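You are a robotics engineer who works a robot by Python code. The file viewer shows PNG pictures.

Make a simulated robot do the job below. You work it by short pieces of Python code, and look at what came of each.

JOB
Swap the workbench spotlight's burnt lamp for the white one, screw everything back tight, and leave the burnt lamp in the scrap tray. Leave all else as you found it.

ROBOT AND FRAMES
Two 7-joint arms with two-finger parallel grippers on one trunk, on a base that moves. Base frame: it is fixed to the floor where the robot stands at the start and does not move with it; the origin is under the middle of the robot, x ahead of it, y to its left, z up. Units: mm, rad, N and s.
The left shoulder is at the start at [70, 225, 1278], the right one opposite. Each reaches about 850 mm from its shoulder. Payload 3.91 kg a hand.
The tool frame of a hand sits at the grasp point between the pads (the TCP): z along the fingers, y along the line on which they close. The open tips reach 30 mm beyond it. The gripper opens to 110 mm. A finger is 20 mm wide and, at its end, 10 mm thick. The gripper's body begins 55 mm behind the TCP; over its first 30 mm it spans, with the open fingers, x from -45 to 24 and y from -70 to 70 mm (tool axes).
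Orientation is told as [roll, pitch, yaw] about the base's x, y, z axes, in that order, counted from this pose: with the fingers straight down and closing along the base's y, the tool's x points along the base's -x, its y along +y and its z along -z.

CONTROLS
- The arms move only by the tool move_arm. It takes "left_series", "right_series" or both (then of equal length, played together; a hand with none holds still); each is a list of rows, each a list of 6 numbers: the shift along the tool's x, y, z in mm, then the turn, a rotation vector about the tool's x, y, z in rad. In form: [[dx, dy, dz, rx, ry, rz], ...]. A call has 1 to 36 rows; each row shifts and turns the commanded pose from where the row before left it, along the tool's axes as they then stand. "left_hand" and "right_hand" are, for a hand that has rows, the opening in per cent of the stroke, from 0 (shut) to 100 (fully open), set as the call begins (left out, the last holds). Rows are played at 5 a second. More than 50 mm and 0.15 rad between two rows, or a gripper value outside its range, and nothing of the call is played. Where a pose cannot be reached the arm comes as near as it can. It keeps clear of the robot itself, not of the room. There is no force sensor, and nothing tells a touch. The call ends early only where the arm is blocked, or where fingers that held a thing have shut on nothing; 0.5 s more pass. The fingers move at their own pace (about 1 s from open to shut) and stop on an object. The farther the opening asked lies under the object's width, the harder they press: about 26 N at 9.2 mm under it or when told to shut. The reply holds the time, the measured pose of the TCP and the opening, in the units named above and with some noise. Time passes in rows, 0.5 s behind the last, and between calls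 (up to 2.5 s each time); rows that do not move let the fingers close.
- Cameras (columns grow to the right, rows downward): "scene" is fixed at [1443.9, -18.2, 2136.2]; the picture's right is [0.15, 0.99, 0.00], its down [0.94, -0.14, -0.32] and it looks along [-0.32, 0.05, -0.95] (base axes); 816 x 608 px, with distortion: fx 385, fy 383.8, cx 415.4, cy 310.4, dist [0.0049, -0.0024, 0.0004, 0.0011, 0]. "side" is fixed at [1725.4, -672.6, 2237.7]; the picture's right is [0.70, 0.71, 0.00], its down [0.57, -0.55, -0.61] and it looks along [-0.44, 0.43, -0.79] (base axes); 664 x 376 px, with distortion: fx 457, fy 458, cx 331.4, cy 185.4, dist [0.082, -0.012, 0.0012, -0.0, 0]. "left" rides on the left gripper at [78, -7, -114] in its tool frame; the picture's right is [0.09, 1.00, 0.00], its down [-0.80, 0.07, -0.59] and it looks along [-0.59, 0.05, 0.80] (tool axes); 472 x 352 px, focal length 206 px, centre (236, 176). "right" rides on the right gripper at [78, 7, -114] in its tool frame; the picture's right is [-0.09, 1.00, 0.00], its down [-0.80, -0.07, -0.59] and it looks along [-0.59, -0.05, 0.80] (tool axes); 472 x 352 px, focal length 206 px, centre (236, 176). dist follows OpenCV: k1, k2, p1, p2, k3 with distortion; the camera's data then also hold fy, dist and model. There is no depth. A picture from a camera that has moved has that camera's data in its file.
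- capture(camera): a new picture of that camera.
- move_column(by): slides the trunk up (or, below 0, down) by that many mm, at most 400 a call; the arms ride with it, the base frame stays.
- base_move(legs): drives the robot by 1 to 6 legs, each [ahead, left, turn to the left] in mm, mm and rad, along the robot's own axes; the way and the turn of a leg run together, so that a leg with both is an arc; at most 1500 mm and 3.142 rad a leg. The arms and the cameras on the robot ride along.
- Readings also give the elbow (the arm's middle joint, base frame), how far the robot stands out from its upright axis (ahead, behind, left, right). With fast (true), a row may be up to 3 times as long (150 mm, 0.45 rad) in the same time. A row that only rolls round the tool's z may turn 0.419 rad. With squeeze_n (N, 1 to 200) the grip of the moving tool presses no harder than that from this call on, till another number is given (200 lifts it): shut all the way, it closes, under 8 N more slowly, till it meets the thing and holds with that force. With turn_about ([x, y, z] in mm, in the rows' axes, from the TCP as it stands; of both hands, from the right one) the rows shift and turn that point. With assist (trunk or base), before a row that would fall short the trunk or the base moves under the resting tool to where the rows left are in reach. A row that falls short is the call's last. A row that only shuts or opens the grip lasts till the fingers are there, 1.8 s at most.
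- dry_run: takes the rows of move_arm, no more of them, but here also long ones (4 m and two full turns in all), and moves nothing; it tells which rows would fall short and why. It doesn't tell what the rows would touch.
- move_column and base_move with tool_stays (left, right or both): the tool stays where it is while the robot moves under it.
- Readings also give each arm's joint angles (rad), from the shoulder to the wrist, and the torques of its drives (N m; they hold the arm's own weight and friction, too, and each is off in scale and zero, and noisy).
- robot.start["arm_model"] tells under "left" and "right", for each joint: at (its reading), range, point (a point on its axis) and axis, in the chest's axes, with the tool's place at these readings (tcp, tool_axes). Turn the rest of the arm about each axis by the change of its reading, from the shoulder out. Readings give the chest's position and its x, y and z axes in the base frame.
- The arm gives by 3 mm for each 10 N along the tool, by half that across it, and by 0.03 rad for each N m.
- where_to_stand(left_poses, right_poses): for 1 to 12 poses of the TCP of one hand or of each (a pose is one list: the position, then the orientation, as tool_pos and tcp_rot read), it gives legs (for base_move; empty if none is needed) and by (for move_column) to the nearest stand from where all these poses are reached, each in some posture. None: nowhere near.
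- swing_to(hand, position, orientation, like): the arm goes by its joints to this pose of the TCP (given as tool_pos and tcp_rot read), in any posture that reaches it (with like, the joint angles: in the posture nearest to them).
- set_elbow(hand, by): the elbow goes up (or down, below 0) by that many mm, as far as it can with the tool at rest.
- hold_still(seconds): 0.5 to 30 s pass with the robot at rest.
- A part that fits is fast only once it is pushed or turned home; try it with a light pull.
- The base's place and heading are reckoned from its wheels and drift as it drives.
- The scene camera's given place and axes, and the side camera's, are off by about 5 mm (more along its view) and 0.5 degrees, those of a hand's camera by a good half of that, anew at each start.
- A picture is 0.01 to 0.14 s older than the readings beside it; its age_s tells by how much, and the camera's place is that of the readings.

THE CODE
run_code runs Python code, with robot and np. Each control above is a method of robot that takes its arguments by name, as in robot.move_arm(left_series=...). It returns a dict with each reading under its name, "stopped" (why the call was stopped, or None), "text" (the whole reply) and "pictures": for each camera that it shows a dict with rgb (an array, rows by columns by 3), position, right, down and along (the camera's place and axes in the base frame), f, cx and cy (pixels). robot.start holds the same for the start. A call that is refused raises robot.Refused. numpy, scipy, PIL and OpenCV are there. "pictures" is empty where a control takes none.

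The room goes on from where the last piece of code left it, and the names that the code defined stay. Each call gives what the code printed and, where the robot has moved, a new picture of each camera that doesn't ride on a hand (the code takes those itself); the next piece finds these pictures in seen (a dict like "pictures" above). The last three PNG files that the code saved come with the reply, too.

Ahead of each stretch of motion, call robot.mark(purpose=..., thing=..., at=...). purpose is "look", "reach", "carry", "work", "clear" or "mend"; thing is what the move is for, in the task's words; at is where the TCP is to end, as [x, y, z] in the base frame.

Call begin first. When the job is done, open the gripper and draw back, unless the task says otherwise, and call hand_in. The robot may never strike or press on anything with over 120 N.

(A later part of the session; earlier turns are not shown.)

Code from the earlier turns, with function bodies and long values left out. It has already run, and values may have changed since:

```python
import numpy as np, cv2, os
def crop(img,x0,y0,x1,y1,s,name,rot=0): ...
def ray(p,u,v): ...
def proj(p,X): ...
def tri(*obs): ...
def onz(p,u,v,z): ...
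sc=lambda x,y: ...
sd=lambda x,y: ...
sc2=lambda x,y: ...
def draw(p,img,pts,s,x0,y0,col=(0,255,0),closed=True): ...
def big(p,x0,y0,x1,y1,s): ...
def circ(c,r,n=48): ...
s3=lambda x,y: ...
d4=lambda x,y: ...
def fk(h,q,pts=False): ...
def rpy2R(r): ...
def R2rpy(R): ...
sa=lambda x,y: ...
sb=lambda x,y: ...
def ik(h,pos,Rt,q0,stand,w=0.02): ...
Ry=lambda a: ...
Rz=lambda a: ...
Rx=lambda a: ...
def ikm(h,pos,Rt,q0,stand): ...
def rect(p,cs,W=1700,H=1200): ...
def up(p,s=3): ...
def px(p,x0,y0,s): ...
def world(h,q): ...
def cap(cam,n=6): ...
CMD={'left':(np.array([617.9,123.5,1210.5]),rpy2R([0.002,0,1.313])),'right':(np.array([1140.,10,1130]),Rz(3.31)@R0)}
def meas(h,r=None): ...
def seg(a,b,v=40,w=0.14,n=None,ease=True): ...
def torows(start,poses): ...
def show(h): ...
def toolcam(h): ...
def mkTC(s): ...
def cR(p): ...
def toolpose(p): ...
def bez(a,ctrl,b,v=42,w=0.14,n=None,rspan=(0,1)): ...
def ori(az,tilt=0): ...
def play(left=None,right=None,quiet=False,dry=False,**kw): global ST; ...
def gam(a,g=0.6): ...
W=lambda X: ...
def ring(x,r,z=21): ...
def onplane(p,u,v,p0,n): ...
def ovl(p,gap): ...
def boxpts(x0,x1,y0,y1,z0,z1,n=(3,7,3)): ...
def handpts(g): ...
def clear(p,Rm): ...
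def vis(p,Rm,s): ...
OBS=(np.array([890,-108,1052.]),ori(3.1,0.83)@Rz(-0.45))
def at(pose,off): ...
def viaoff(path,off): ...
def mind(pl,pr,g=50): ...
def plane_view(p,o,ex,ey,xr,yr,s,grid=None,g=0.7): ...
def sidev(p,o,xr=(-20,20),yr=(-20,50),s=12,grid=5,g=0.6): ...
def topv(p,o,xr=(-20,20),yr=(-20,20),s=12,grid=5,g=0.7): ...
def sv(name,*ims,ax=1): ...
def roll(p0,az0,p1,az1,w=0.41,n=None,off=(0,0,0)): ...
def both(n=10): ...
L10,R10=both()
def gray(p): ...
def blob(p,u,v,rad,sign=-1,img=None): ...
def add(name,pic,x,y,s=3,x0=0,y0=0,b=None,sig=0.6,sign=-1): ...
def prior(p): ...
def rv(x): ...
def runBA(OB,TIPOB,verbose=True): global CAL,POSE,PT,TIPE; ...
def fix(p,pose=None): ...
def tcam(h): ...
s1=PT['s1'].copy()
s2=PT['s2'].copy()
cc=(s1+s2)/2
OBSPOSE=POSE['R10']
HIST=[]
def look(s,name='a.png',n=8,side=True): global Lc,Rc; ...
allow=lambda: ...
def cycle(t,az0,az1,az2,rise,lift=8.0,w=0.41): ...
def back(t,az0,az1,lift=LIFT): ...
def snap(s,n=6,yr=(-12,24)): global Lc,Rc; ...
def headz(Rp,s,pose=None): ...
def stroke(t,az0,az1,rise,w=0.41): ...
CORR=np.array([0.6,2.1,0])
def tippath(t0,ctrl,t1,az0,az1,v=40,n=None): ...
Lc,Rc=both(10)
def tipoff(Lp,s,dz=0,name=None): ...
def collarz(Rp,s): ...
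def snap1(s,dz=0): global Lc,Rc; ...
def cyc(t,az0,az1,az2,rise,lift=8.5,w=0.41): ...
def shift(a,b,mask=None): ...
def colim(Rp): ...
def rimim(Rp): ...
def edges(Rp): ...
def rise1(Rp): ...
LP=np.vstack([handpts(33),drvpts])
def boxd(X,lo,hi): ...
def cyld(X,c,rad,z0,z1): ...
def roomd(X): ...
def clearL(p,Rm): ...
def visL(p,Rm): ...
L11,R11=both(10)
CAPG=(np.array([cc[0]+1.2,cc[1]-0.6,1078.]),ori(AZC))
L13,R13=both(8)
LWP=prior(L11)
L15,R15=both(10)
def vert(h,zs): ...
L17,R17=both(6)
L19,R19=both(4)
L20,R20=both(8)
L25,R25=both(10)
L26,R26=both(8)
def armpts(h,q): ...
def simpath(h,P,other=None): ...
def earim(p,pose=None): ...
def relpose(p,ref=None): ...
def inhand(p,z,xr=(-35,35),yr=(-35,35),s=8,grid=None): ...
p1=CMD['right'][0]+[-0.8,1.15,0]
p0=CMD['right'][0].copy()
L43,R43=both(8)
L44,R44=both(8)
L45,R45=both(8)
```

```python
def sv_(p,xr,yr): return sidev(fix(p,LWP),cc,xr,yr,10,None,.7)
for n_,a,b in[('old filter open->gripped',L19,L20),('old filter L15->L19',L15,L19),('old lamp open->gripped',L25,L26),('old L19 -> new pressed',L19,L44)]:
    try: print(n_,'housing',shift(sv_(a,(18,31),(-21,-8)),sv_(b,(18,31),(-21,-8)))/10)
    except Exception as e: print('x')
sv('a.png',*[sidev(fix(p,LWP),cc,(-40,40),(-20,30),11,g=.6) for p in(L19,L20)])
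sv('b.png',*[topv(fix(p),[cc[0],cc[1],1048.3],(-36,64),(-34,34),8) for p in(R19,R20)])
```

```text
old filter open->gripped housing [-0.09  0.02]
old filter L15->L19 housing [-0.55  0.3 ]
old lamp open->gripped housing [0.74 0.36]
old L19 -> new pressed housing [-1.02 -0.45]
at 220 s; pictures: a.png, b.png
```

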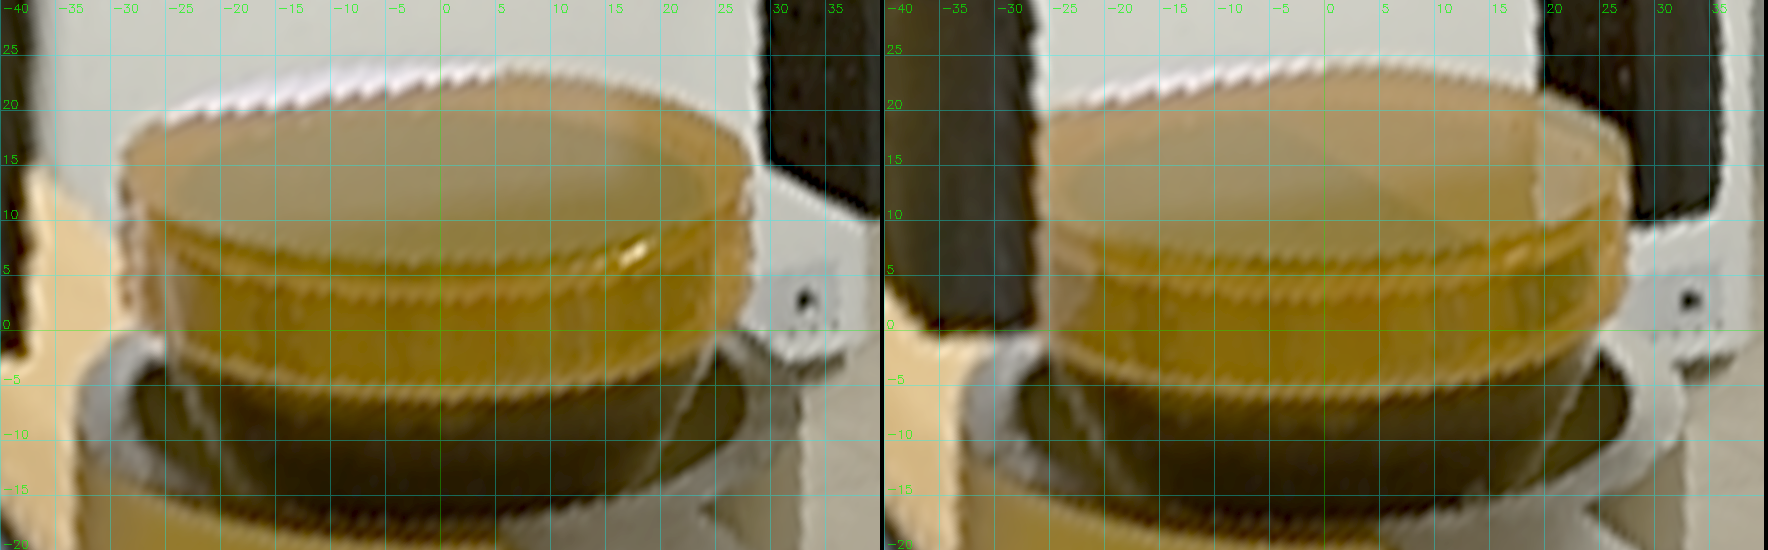

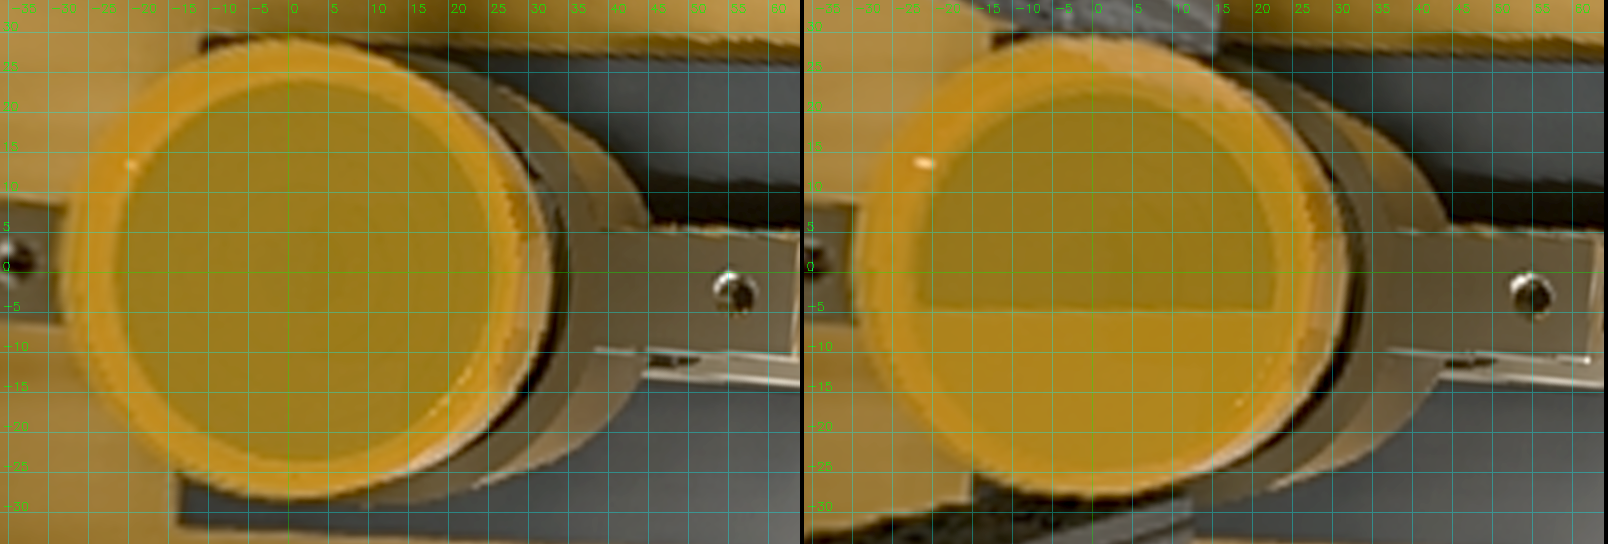

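```python
r=play(right=vert('right',[1070.5,1069,1067,1064.5,1062.5,1062.5,1065.5,1067.5]),right_hand=0,squeeze_n=20)
robot.mark(purpose='reach',thing='spotlight cap',at=[1095,38,973])
P=[CMD['right']]*3+vert('right',[1076,1090])
P+=bez(P[-1],[(836,16,1130),(1000,30,1120),(1095,38,1090)],((1095,38,1012),CAPG[1]))
r=play(right=P,right_hand=74,squeeze_n=15)
L46,R46=both(8); print(prior(R46)[0],prior(R17)[0])
CP=np.array([1095,38,966.5])
sv('a.png',topv(fix(R46),CP,(-45,70),(-38,38),8),sidev(fix(L46,LWP),cc,(-40,40),(-20,30),10,g=.6))
```

```text
right t 221.8 pos [ 834.    16.4 1068. ] err [0.6  0.65 0.5 ] rot err(mrad) [-0. -1. -2.] gap 56.1 
   q [2.164, 0.37, -2.061, 1.932, -1.14, 0.424, 1.309] tau [14.26, 1.51, 5.73, -2.62, 0.27, -0.24, 0.02]
right t 226.5 pos [1096.1   40.  1011.5] err [ 1.1  2.  -0.5] rot err(mrad) [-2. -1. -2.] gap 81.2 
   q [2.044, 0.829, -2.269, 1.613, -1.222, 0.295, 0.518] tau [16.29, -3.34, 7.17, -1.84, -0.06, -0.02, 0.09]
[1095.5    39.79 1010.56] [1094.97   36.31 1012.2 ]
at 227 s; pictures: scene, side, a.png
```

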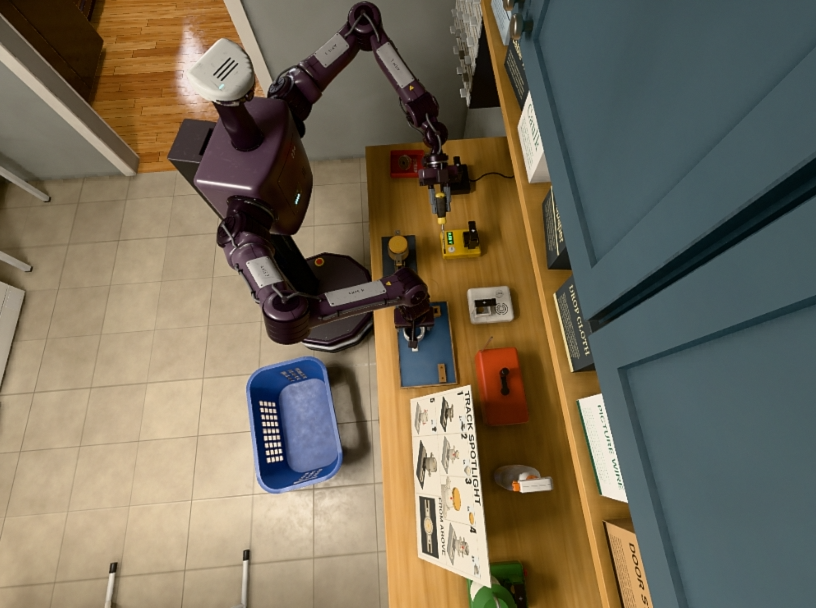

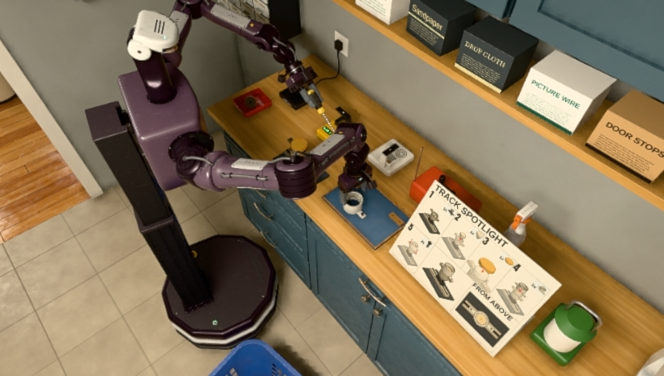

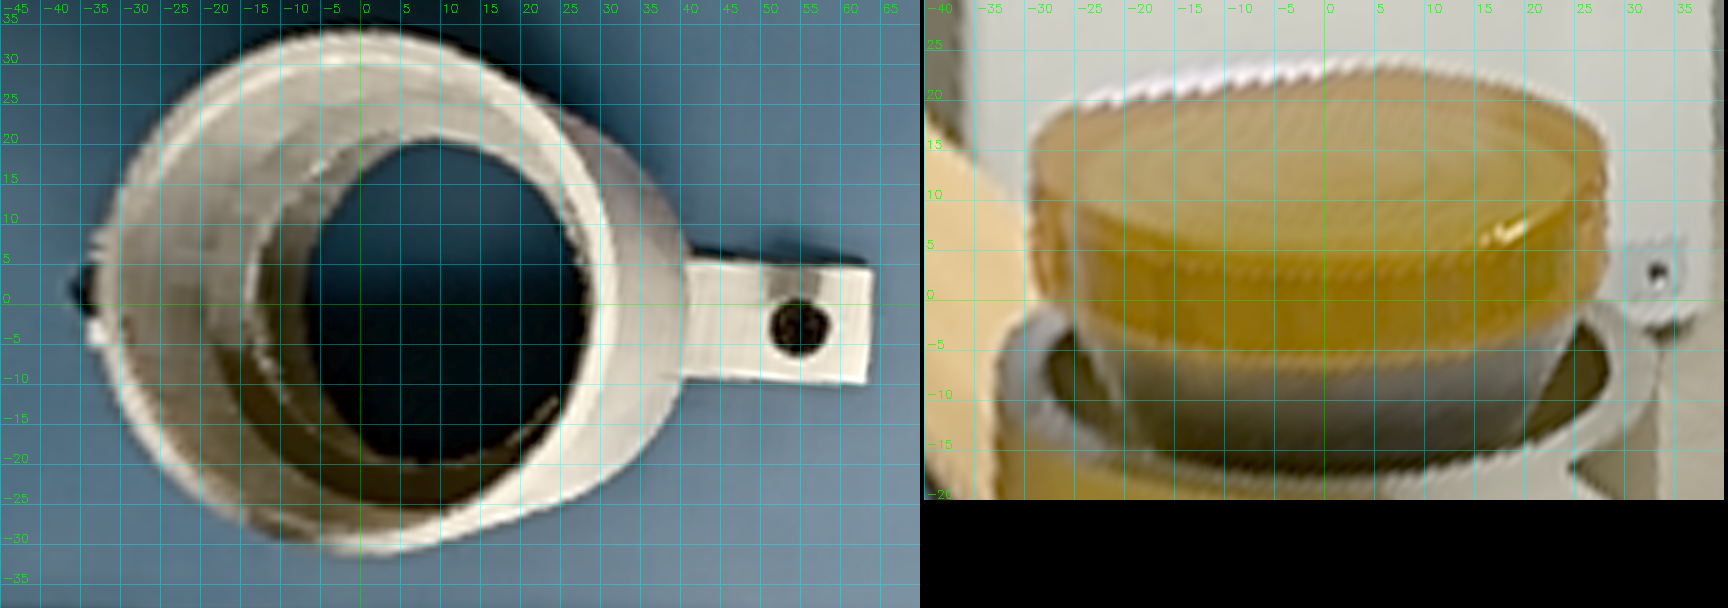

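```python
G=(np.array([1094.6,38.2,973.3]),CAPG[1])
r=play(right=[(G[0]+[0,0,dz],G[1]) for dz in(26,12,3,0)])
r=play(right=[G],right_hand=0,squeeze_n=15)
L47,R47=both(6); print(prior(R47)[0])
robot.mark(purpose='carry',thing='spotlight cap',at=[833,16,1078])
r=play(right=vert('right',[975,978,982,988,998]))
L48,R48=both(8)
sv('a.png',*[inhand(p,46,(25,70),(-16,16),12,5) for p in(R13,R15,R48)])
sv('b.png',gam(big(L48,140,55,220,135,8),.7))
```

```text
right t 227.6 pos [1093.8   38.1  973.1] err [-0.8 -0.1 -0.2] rot err(mrad) [-2. -1. -2.] gap 81.2 
   q [1.915, 0.841, -2.215, 1.585, -1.185, 0.218, 0.506] tau [17.06, -2.59, 6.69, -1.38, 0.01, -0.02, -0.01]
right t 229.8 pos [1095.   39.  973.] err [ 0.4  0.8 -0.3] rot err(mrad) [ 1.  2. -1.] gap 64.2 
   q [1.915, 0.845, -2.213, 1.587, -1.183, 0.218, 0.504] tau [15.68, -2.11, 6.37, -2.26, -0.09, -0.15, 0.02]
[1095.54   38.99  972.48]
right t 231.3 pos [1096.2   37.3  999.2] err [ 1.6 -0.9  1.2] rot err(mrad) [ 1.  2. -1.] gap 64.2 
   q [1.965, 0.859, -2.192, 1.602, -1.243, 0.243, 0.497] tau [16.44, -2.96, 7.21, -1.67, -0.02, 0.14, -0.06]
at 231 s; pictures: scene, side, a.png, b.png
```

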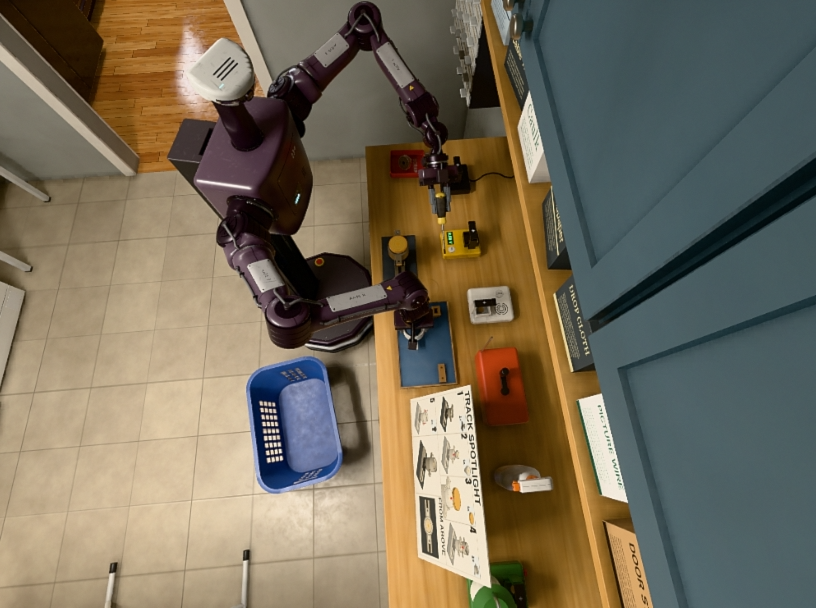

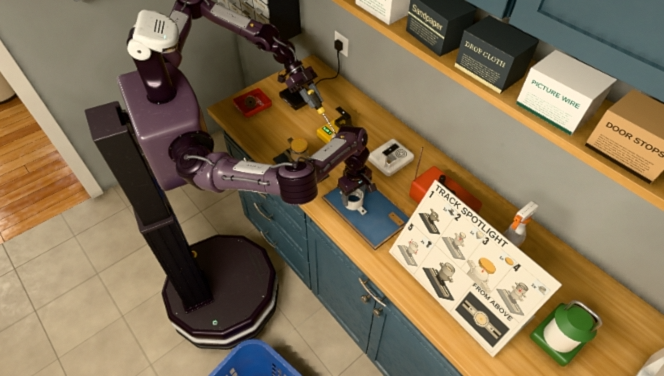

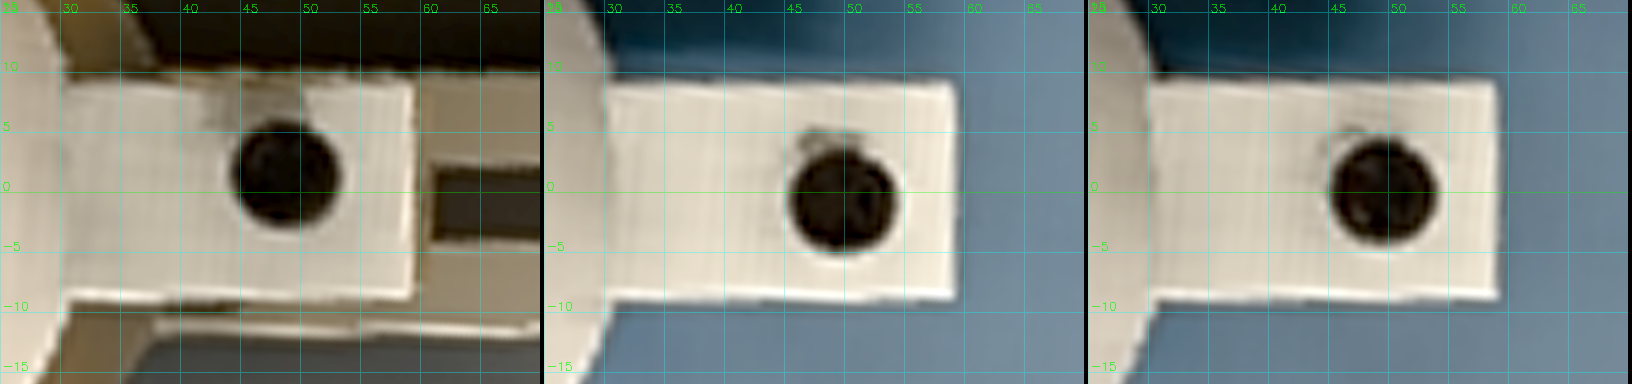

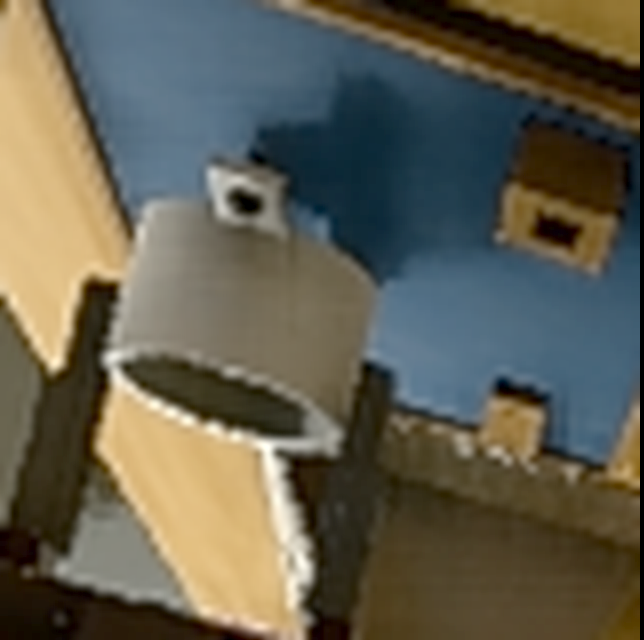

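```python
P=bez(CMD['right'],[(1095,38,1110),(1000,25,1175),(833.6,15.8,1165)],((833.6,15.8,1116),CAPG[1]),v=34)
P+=[(np.array([833.6,15.8,z]),CAPG[1]) for z in(1109,1104)]
print([(p[0]-[0,0,58]).round().tolist() for p in P])
r=play(right=P)
L49,R49=both(10); print(prior(R49)[0])
sv('a.png',sidev(fix(L49,LWP),cc,(-45,45),(-30,45),11,g=.6),topv(fix(R25),[cc[0],cc[1],1028],(35,70),(-16,14),12,5),topv(fix(R25),[cc[0],cc[1],1028],(-66,-38),(-14,16),12,5))
sv('b.png',topv(fix(R49),[cc[0],cc[1],1028],(10,85),(-40,40),8,5),big(R49,170,0,310,200,4))
```

```text
[[1094.0, 38.0, 955.0], [1091.0, 38.0, 975.0], [1083.0, 37.0, 998.0], [1070.0, 35.0, 1022.0], [1050.0, 33.0, 1044.0], [1026.0, 31.0, 1063.0], [997.0, 28.0, 1077.0], [966.0, 25.0, 1086.0], [936.0, 23.0, 1092.0], [906.0, 21.0, 1093.0], [879.0, 19.0, 1090.0], [856.0, 17.0, 1083.0], [839.0, 16.0, 1072.0], [834.0, 16.0, 1058.0], [834.0, 16.0, 1051.0], [834.0, 16.0, 1046.0]]
right t 235.8 pos [ 833.5   15.5 1104.8] err [-0.1 -0.3  0.8] rot err(mrad) [ 0.  0. -1.] gap 64.2 
   q [2.229, 0.389, -2.019, 1.932, -1.189, 0.499, 1.295] tau [15.33, 0.76, 6.48, -3.7, -0.05, 0.08, 0.01]
[ 833.64   15.62 1103.83]
at 236 s; pictures: scene, side, a.png, b.png
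```

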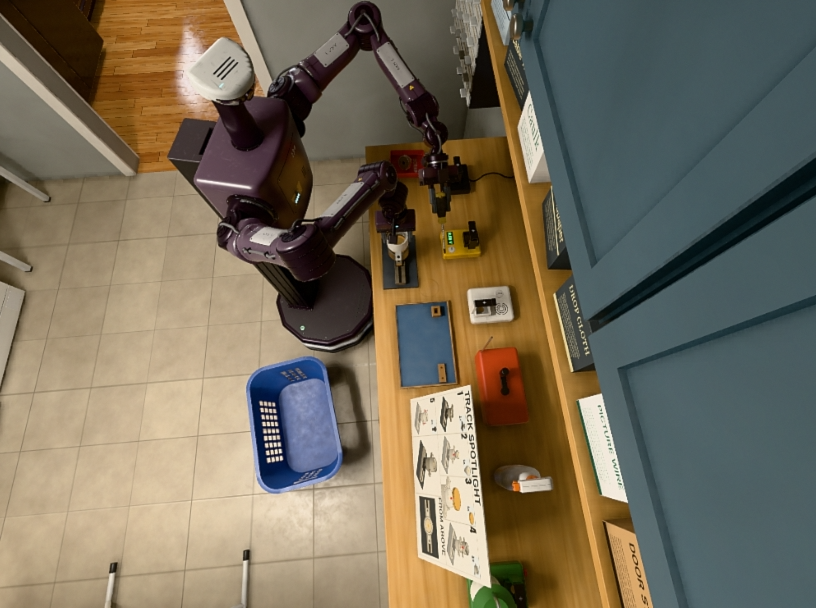

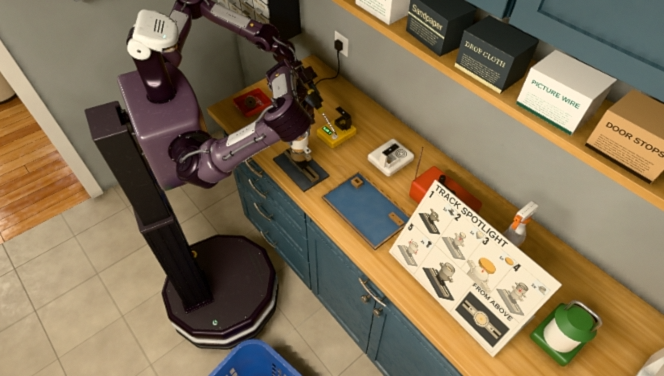

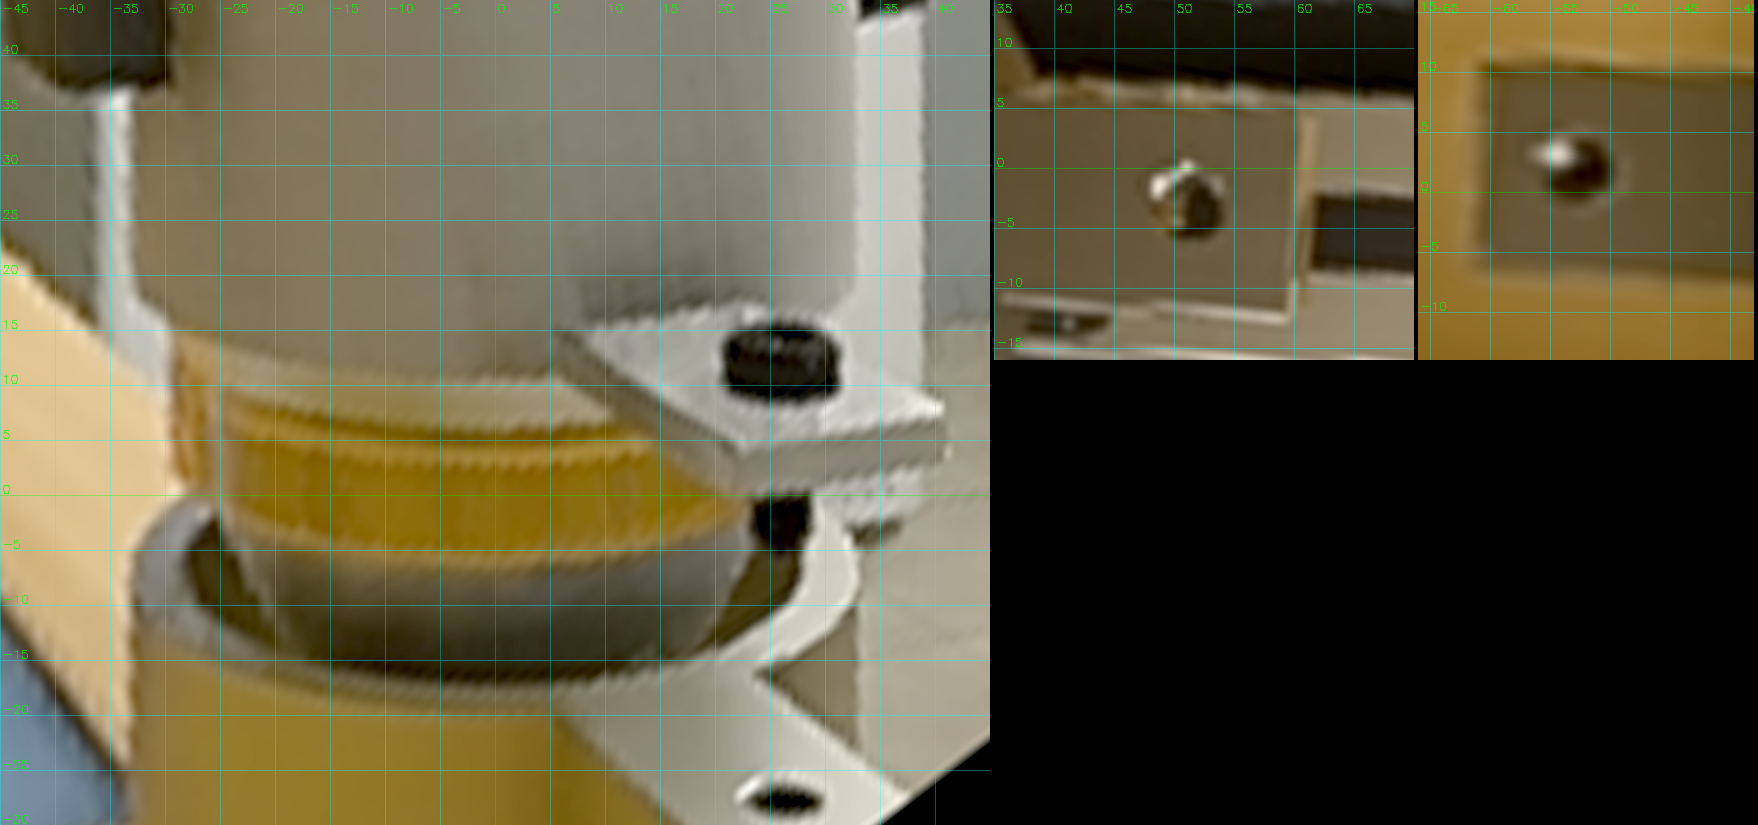

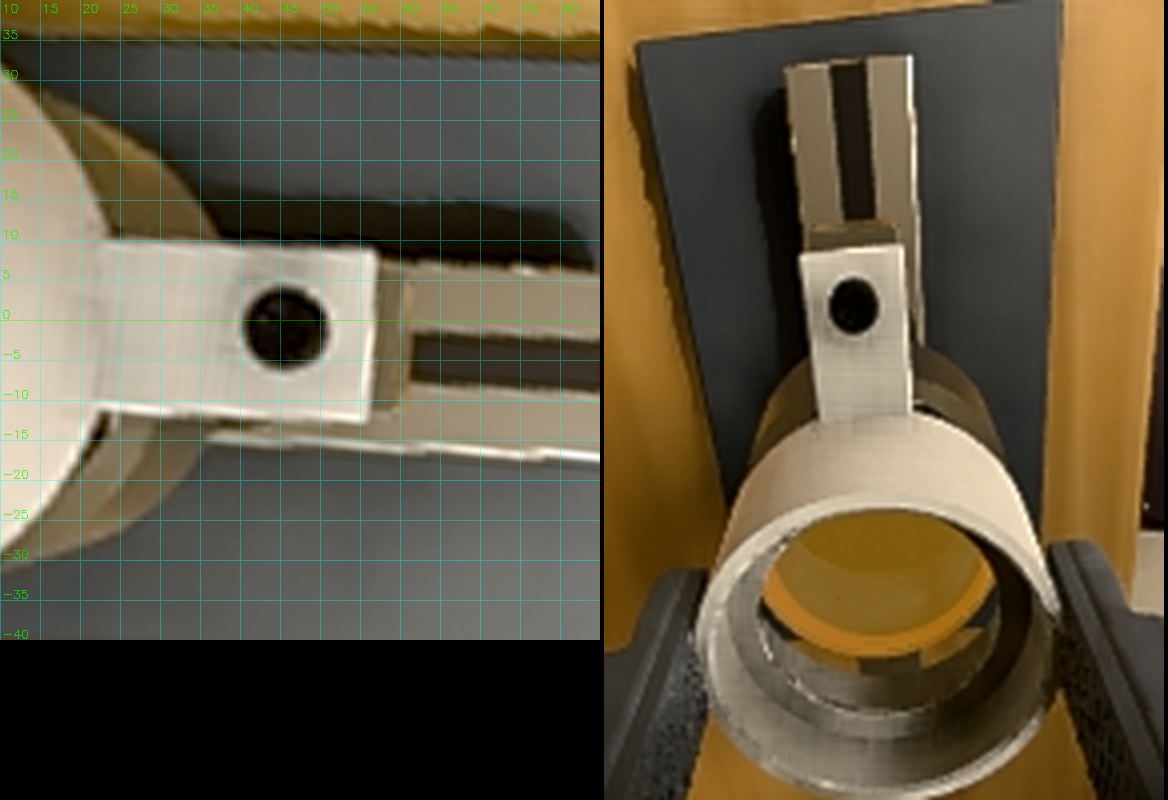

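```python
r=play(right=vert('right',[1101,1098.5,1096,1093,1090,1087.5]))
L50,R50=both(10); print(prior(R50)[0])
def capview(L,R): sv('a.png',sidev(fix(L,LWP),cc,(-40,45),(-32,25),11,g=.6),topv(fix(R),[cc[0],cc[1],1028],(25,70),(-20,16),12,5))
capview(L50,R50)
```

```text
right t 237.4 pos [ 833.4   14.4 1087.1] err [-0.2 -1.4 -0.4] rot err(mrad) [ 0.  0. -1.] gap 64.2 
   q [2.192, 0.386, -2.033, 1.937, -1.169, 0.457, 1.304] tau [15.29, 1.69, 6.54, -2.86, -0.06, -0.07, 0.07]
[ 833.48   15.02 1086.86]
at 237 s; pictures: scene, side, a.png
```

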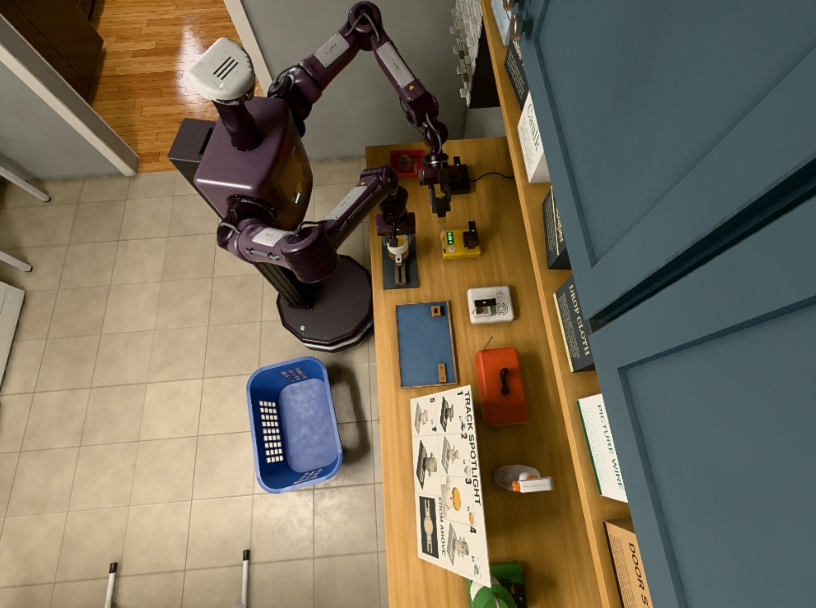

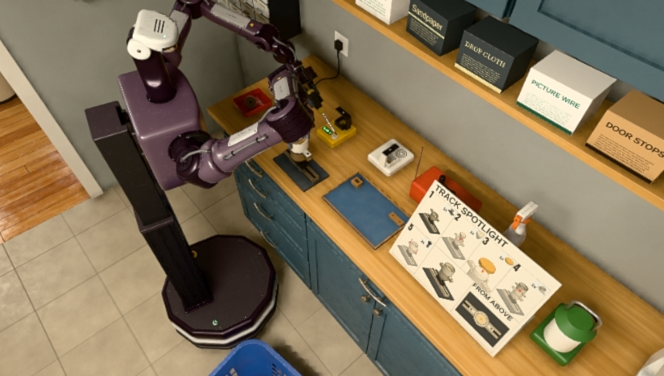

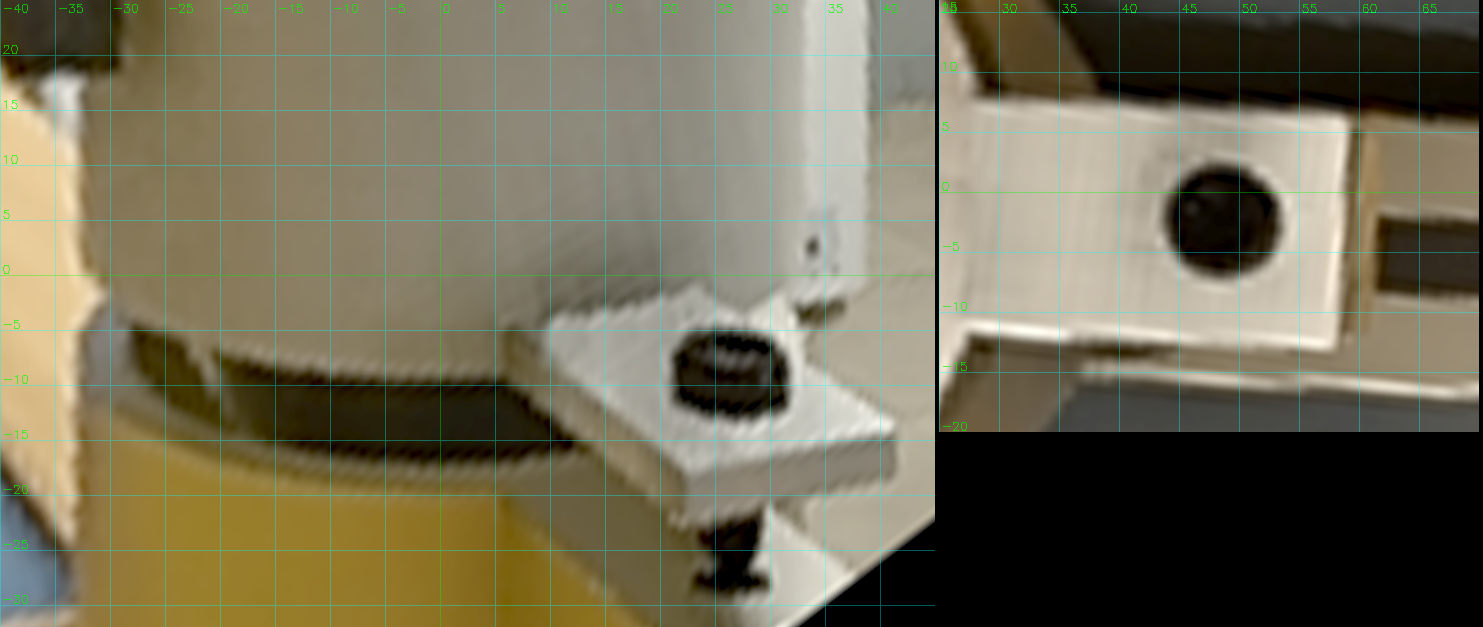

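```python
p1=CMD['right'][0]+[0,0.5,0]
r=play(right=[(np.array([p1[0],p1[1],z]),CAPG[1]) for z in(1086,1084,1082,1080,1078,1076)])
L51,R51=both(10); print(prior(R51)[0])
capview(L51,R51)
sv('b.png',*[sidev(fix(p,LWP),s1,(-20,15),(-15,15),14) for p in(L51,L11)],*[inhand(p,46,(35,65),(-15,15),14,5) for p in(R51,R13)])
```

```text
right t 238.8 pos [ 832.7   15.6 1077. ] err [-0.9 -0.7  1. ] rot err(mrad) [ 1. -0. -1.] gap 64.2 
   q [2.171, 0.38, -2.04, 1.936, -1.159, 0.433, 1.307] tau [11.95, 0.1, 4.88, -1.89, -0.13, 0.21, 0.1]
[ 832.9    15.63 1077.08]
at 239 s; pictures: scene, side, a.png, b.png
```

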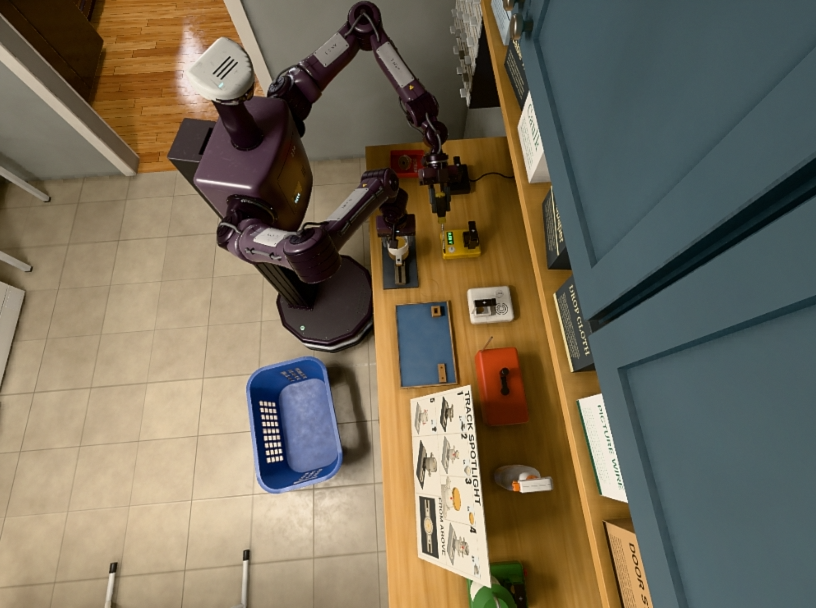

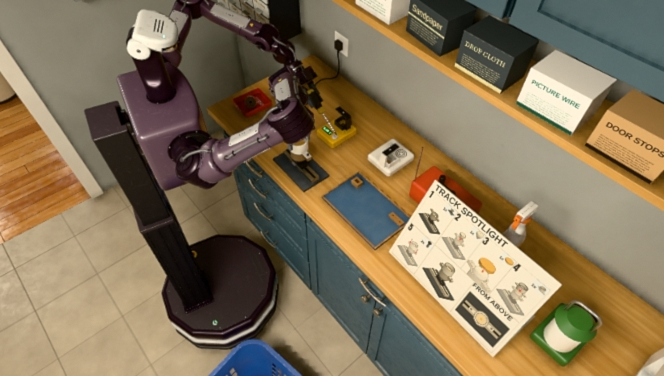

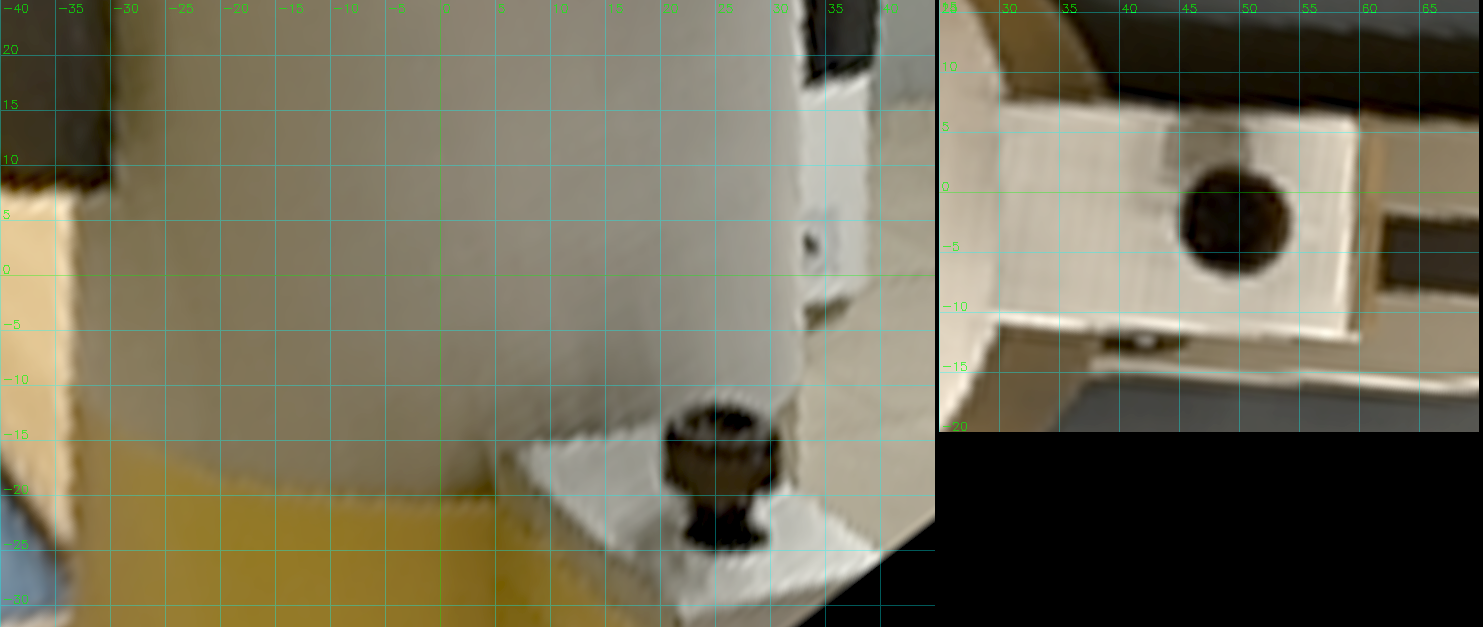

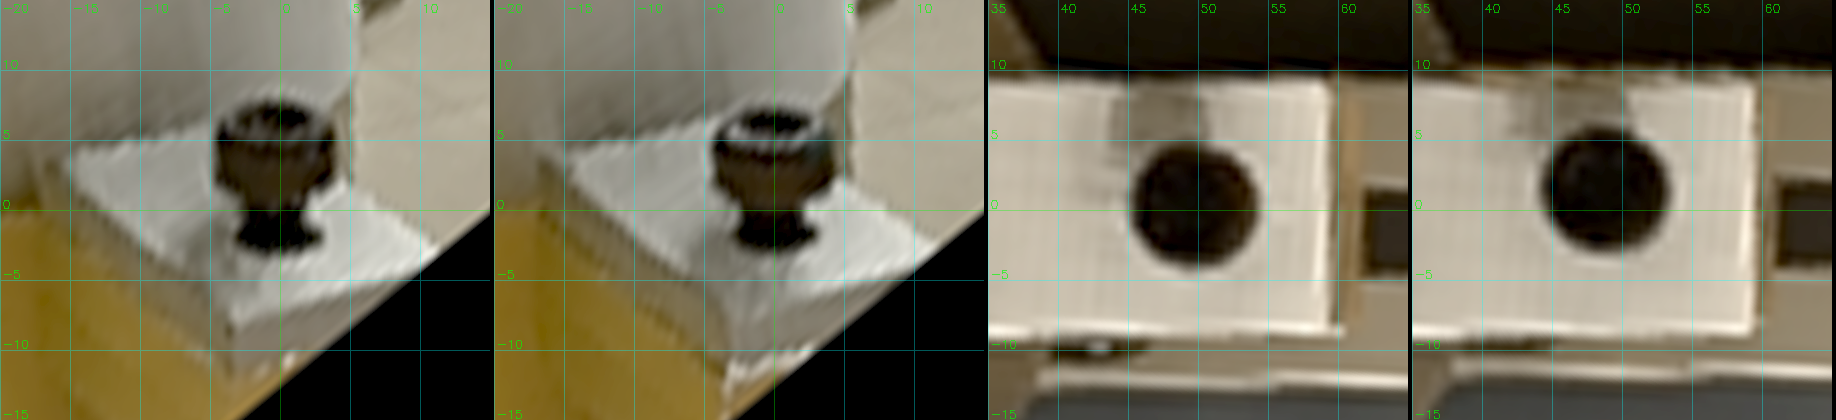

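```python
pr=vert('right',[1077.5]*3+[1088,1106])
pr+=bez(pr[-1],[(834,14,1150),(890,-110,1170)],OBS,rspan=(0.2,1))
t0=at(CMD['left'],TIPE); T2=(s2+CORR+[0,0,13],ori(1.0))
pl=viaoff(bez(t0,[(880,150,1090),(890,25,1125)],T2),TIPE)
pl=[CMD['left']]*(len(pr)-5)+pl; prr=pr+[pr[-1]]*(len(pl)-len(pr))
print(len(pl),[mind(a,b,80) for a,b in zip(pl,prr)])
print([round(cyld(LP@a[1].T+a[0],cc,34,950,1073)) for a in pl],[round(roomd(LP@a[1].T+a[0])) for a in pl],[round(cyld(handpts(80)@a[1].T+a[0],cc,34,950,1073)) for a in pr])
for h,P in(('left',pl),('right',prr)):
    rows=np.array(torows(CMD[h],P)); print(np.linalg.norm(rows[:,:3],axis=1).max(),np.linalg.norm(rows[:,3:],axis=1).max())
play(left=pl,right=pr,dry=True)
```

```text
22 [64, 64, 64, 67, 74, 82, 93, 108, 129, 152, 173, 182, 184, 180, 167, 145, 123, 101, 83, 71, 63, 59]
[102, 102, 102, 102, 102, 102, 102, 102, 102, 102, 102, 98, 93, 88, 77, 65, 50, 37, 26, 19, 17, 17] [61, 61, 61, 61, 61, 61, 61, 61, 61, 61, 61, 67, 78, 95, 116, 135, 139, 140, 134, 122, 108, 96] [0, 0, 0, 0, 3, 14, 25, 33, 37, 38, 36, 36, 39, 43, 45, 45]
32.95564915630815 0.13406482586420645
23.431330230544166 0.13349954875204637
22 every row is in reach
at 239 s; pictures: scene, side
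```

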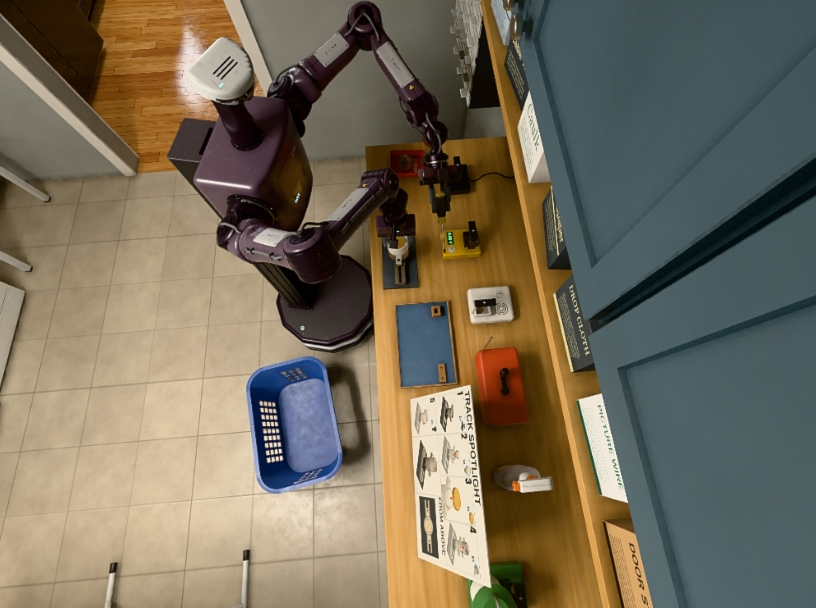

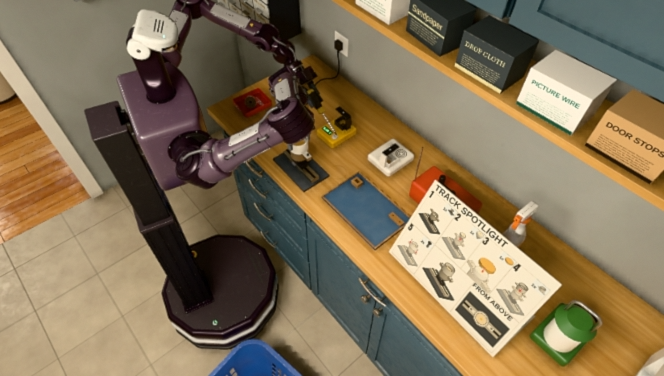

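```python
robot.mark(purpose='reach',thing='near screw',at=[float(x) for x in pl[-1][0]])
r=play(left=pl,right=pr,right_hand=72); AZ=1.0
L52,R52=both(12)
OBS1=OBSPOSE; OBSPOSE=prior(R52)[:2]
print(at(prior(L52),TIPE)[0]-s2)
sv('a.png',sidev(fix(R52,OBSPOSE),s2,(-15,15),(-12,32),14),sidev(fix(HIST[-1][1],OBS1),s2,(-15,15),(-12,32),14),topv(fix(L52),s2+[0,0,4],(-15,15),(-15,15),18,2))
```

```text
left t 244.4 pos [ 883.1   12.2 1207.2] err [-3.01 -3.33  1.7 ] rot err(mrad) [ 1. -4. -3.] gap 33.1 
   q [2.382, -0.183, -1.939, 1.332, -1.25, 0.89, 2.768] tau [13.62, 6.99, 5.26, -6.46, -0.17, 0.14, -0.26]
right t 244.4 pos [ 889.6 -105.6 1051.6] err [-0.4  2.4 -0.4] rot err(mrad) [-1.  2. -1.] gap 78.6 
   q [2.03, 1.41, -2.197, 2.299, -0.836, 0.578, 0.349] tau [8.21, -2.75, 6.4, 0.62, 1.01, 0.46, 0.03]
[-1.1  -0.3  14.89]
at 244 s; pictures: scene, side, a.png
```

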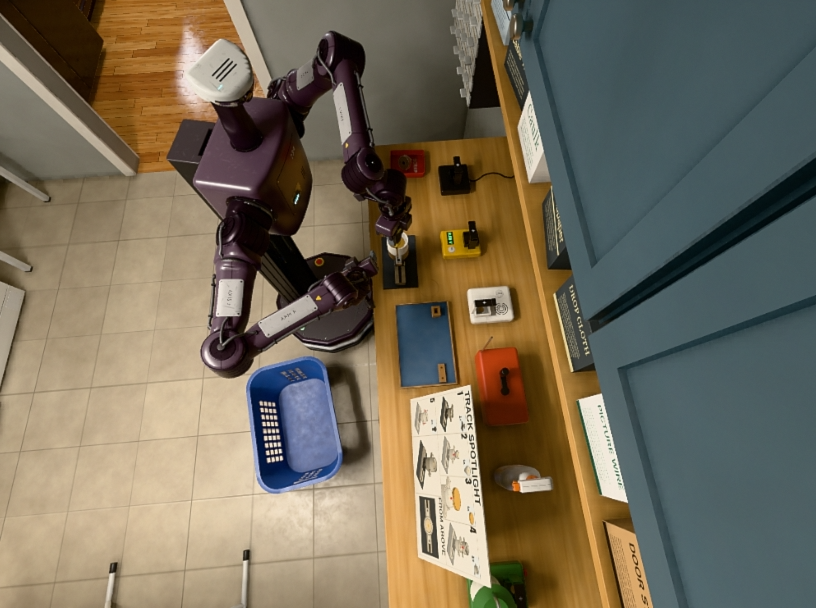

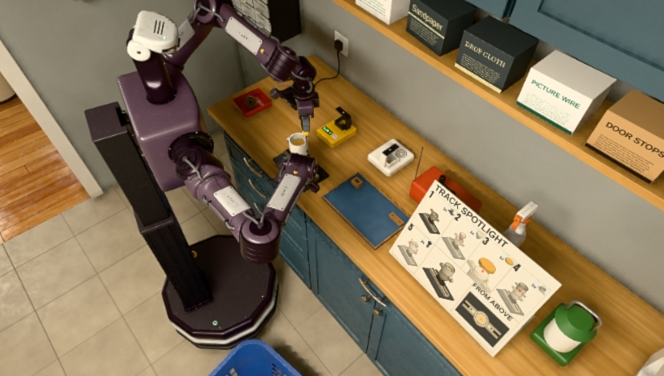

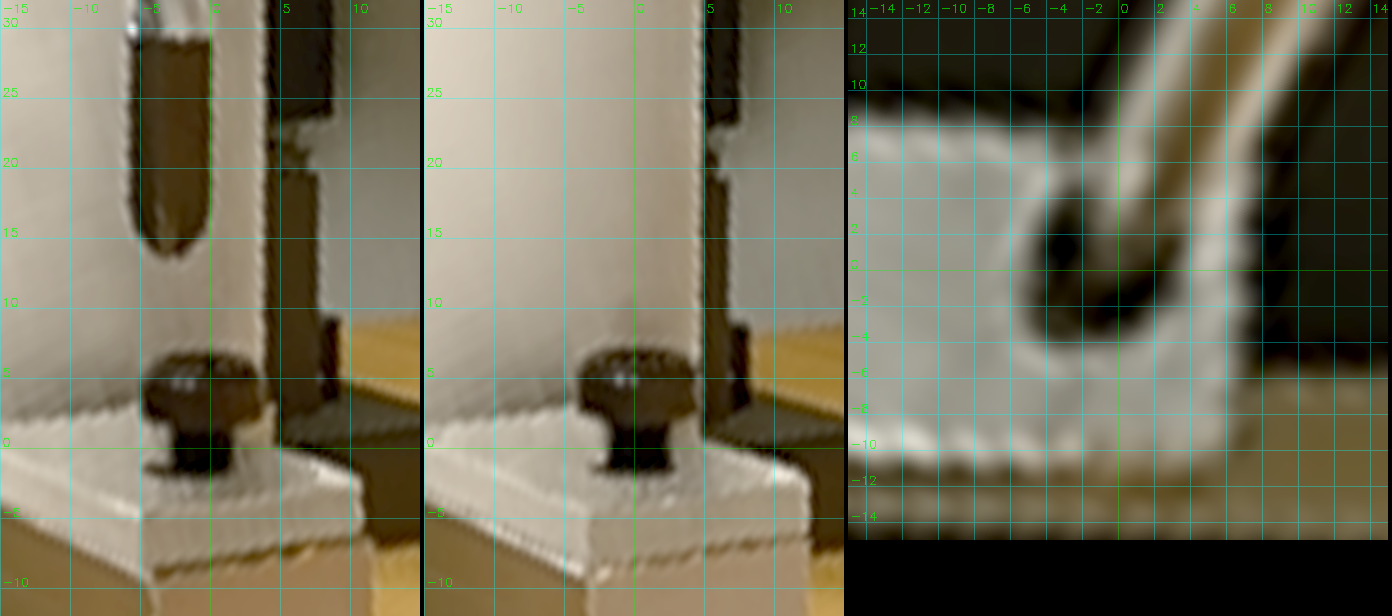

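```python
tp=s2+CORR+[0.5,1.6,-0.2]
robot.mark(purpose='work',thing='near screw',at=[float(x) for x in tp+[0,0,159]])
t0=at(CMD['left'],TIPE)[0]
P=roll(t0,AZ,tp+[0,0,8],AZ,n=1,off=TIPE)+roll(tp+[0,0,8],AZ,tp,AZ,n=3,off=TIPE)
tp2=tp+[-0.3,-1.0,-0.6]
P+=roll(tp,AZ,tp2,-3.75,w=0.36,off=TIPE); tp=tp2
r=play(left=P,quiet=True); AZ=-3.75
def seam(Rp,pose=None): return sidev(fix(Rp,pose or OBSPOSE),s2,(-12,15),(-24,-5),8,None,.7)
def h2(Rp): 
    d=shift(seam(R10,OBS1),seam(Rp))/8; return round(headz(Rp,s2+np.r_[np.array([.58,.81])*d[0],0])-d[1]-0.25,2)
im=snap(s2); print('height',h2(R52),h2(Rc))
sv('a.png',im)
```

```text
t 248.5 tip [1.63 0.23 3.57]  cmd [ 0.8  2.7 -0.8] yawerr [-8. -0. -8.] tau [11.4, 7.96, 1.62, -6.7, -0.36, -0.59, -0.32] 32.8
height 2.97 2.68
at 248 s; pictures: scene, side, a.png
```

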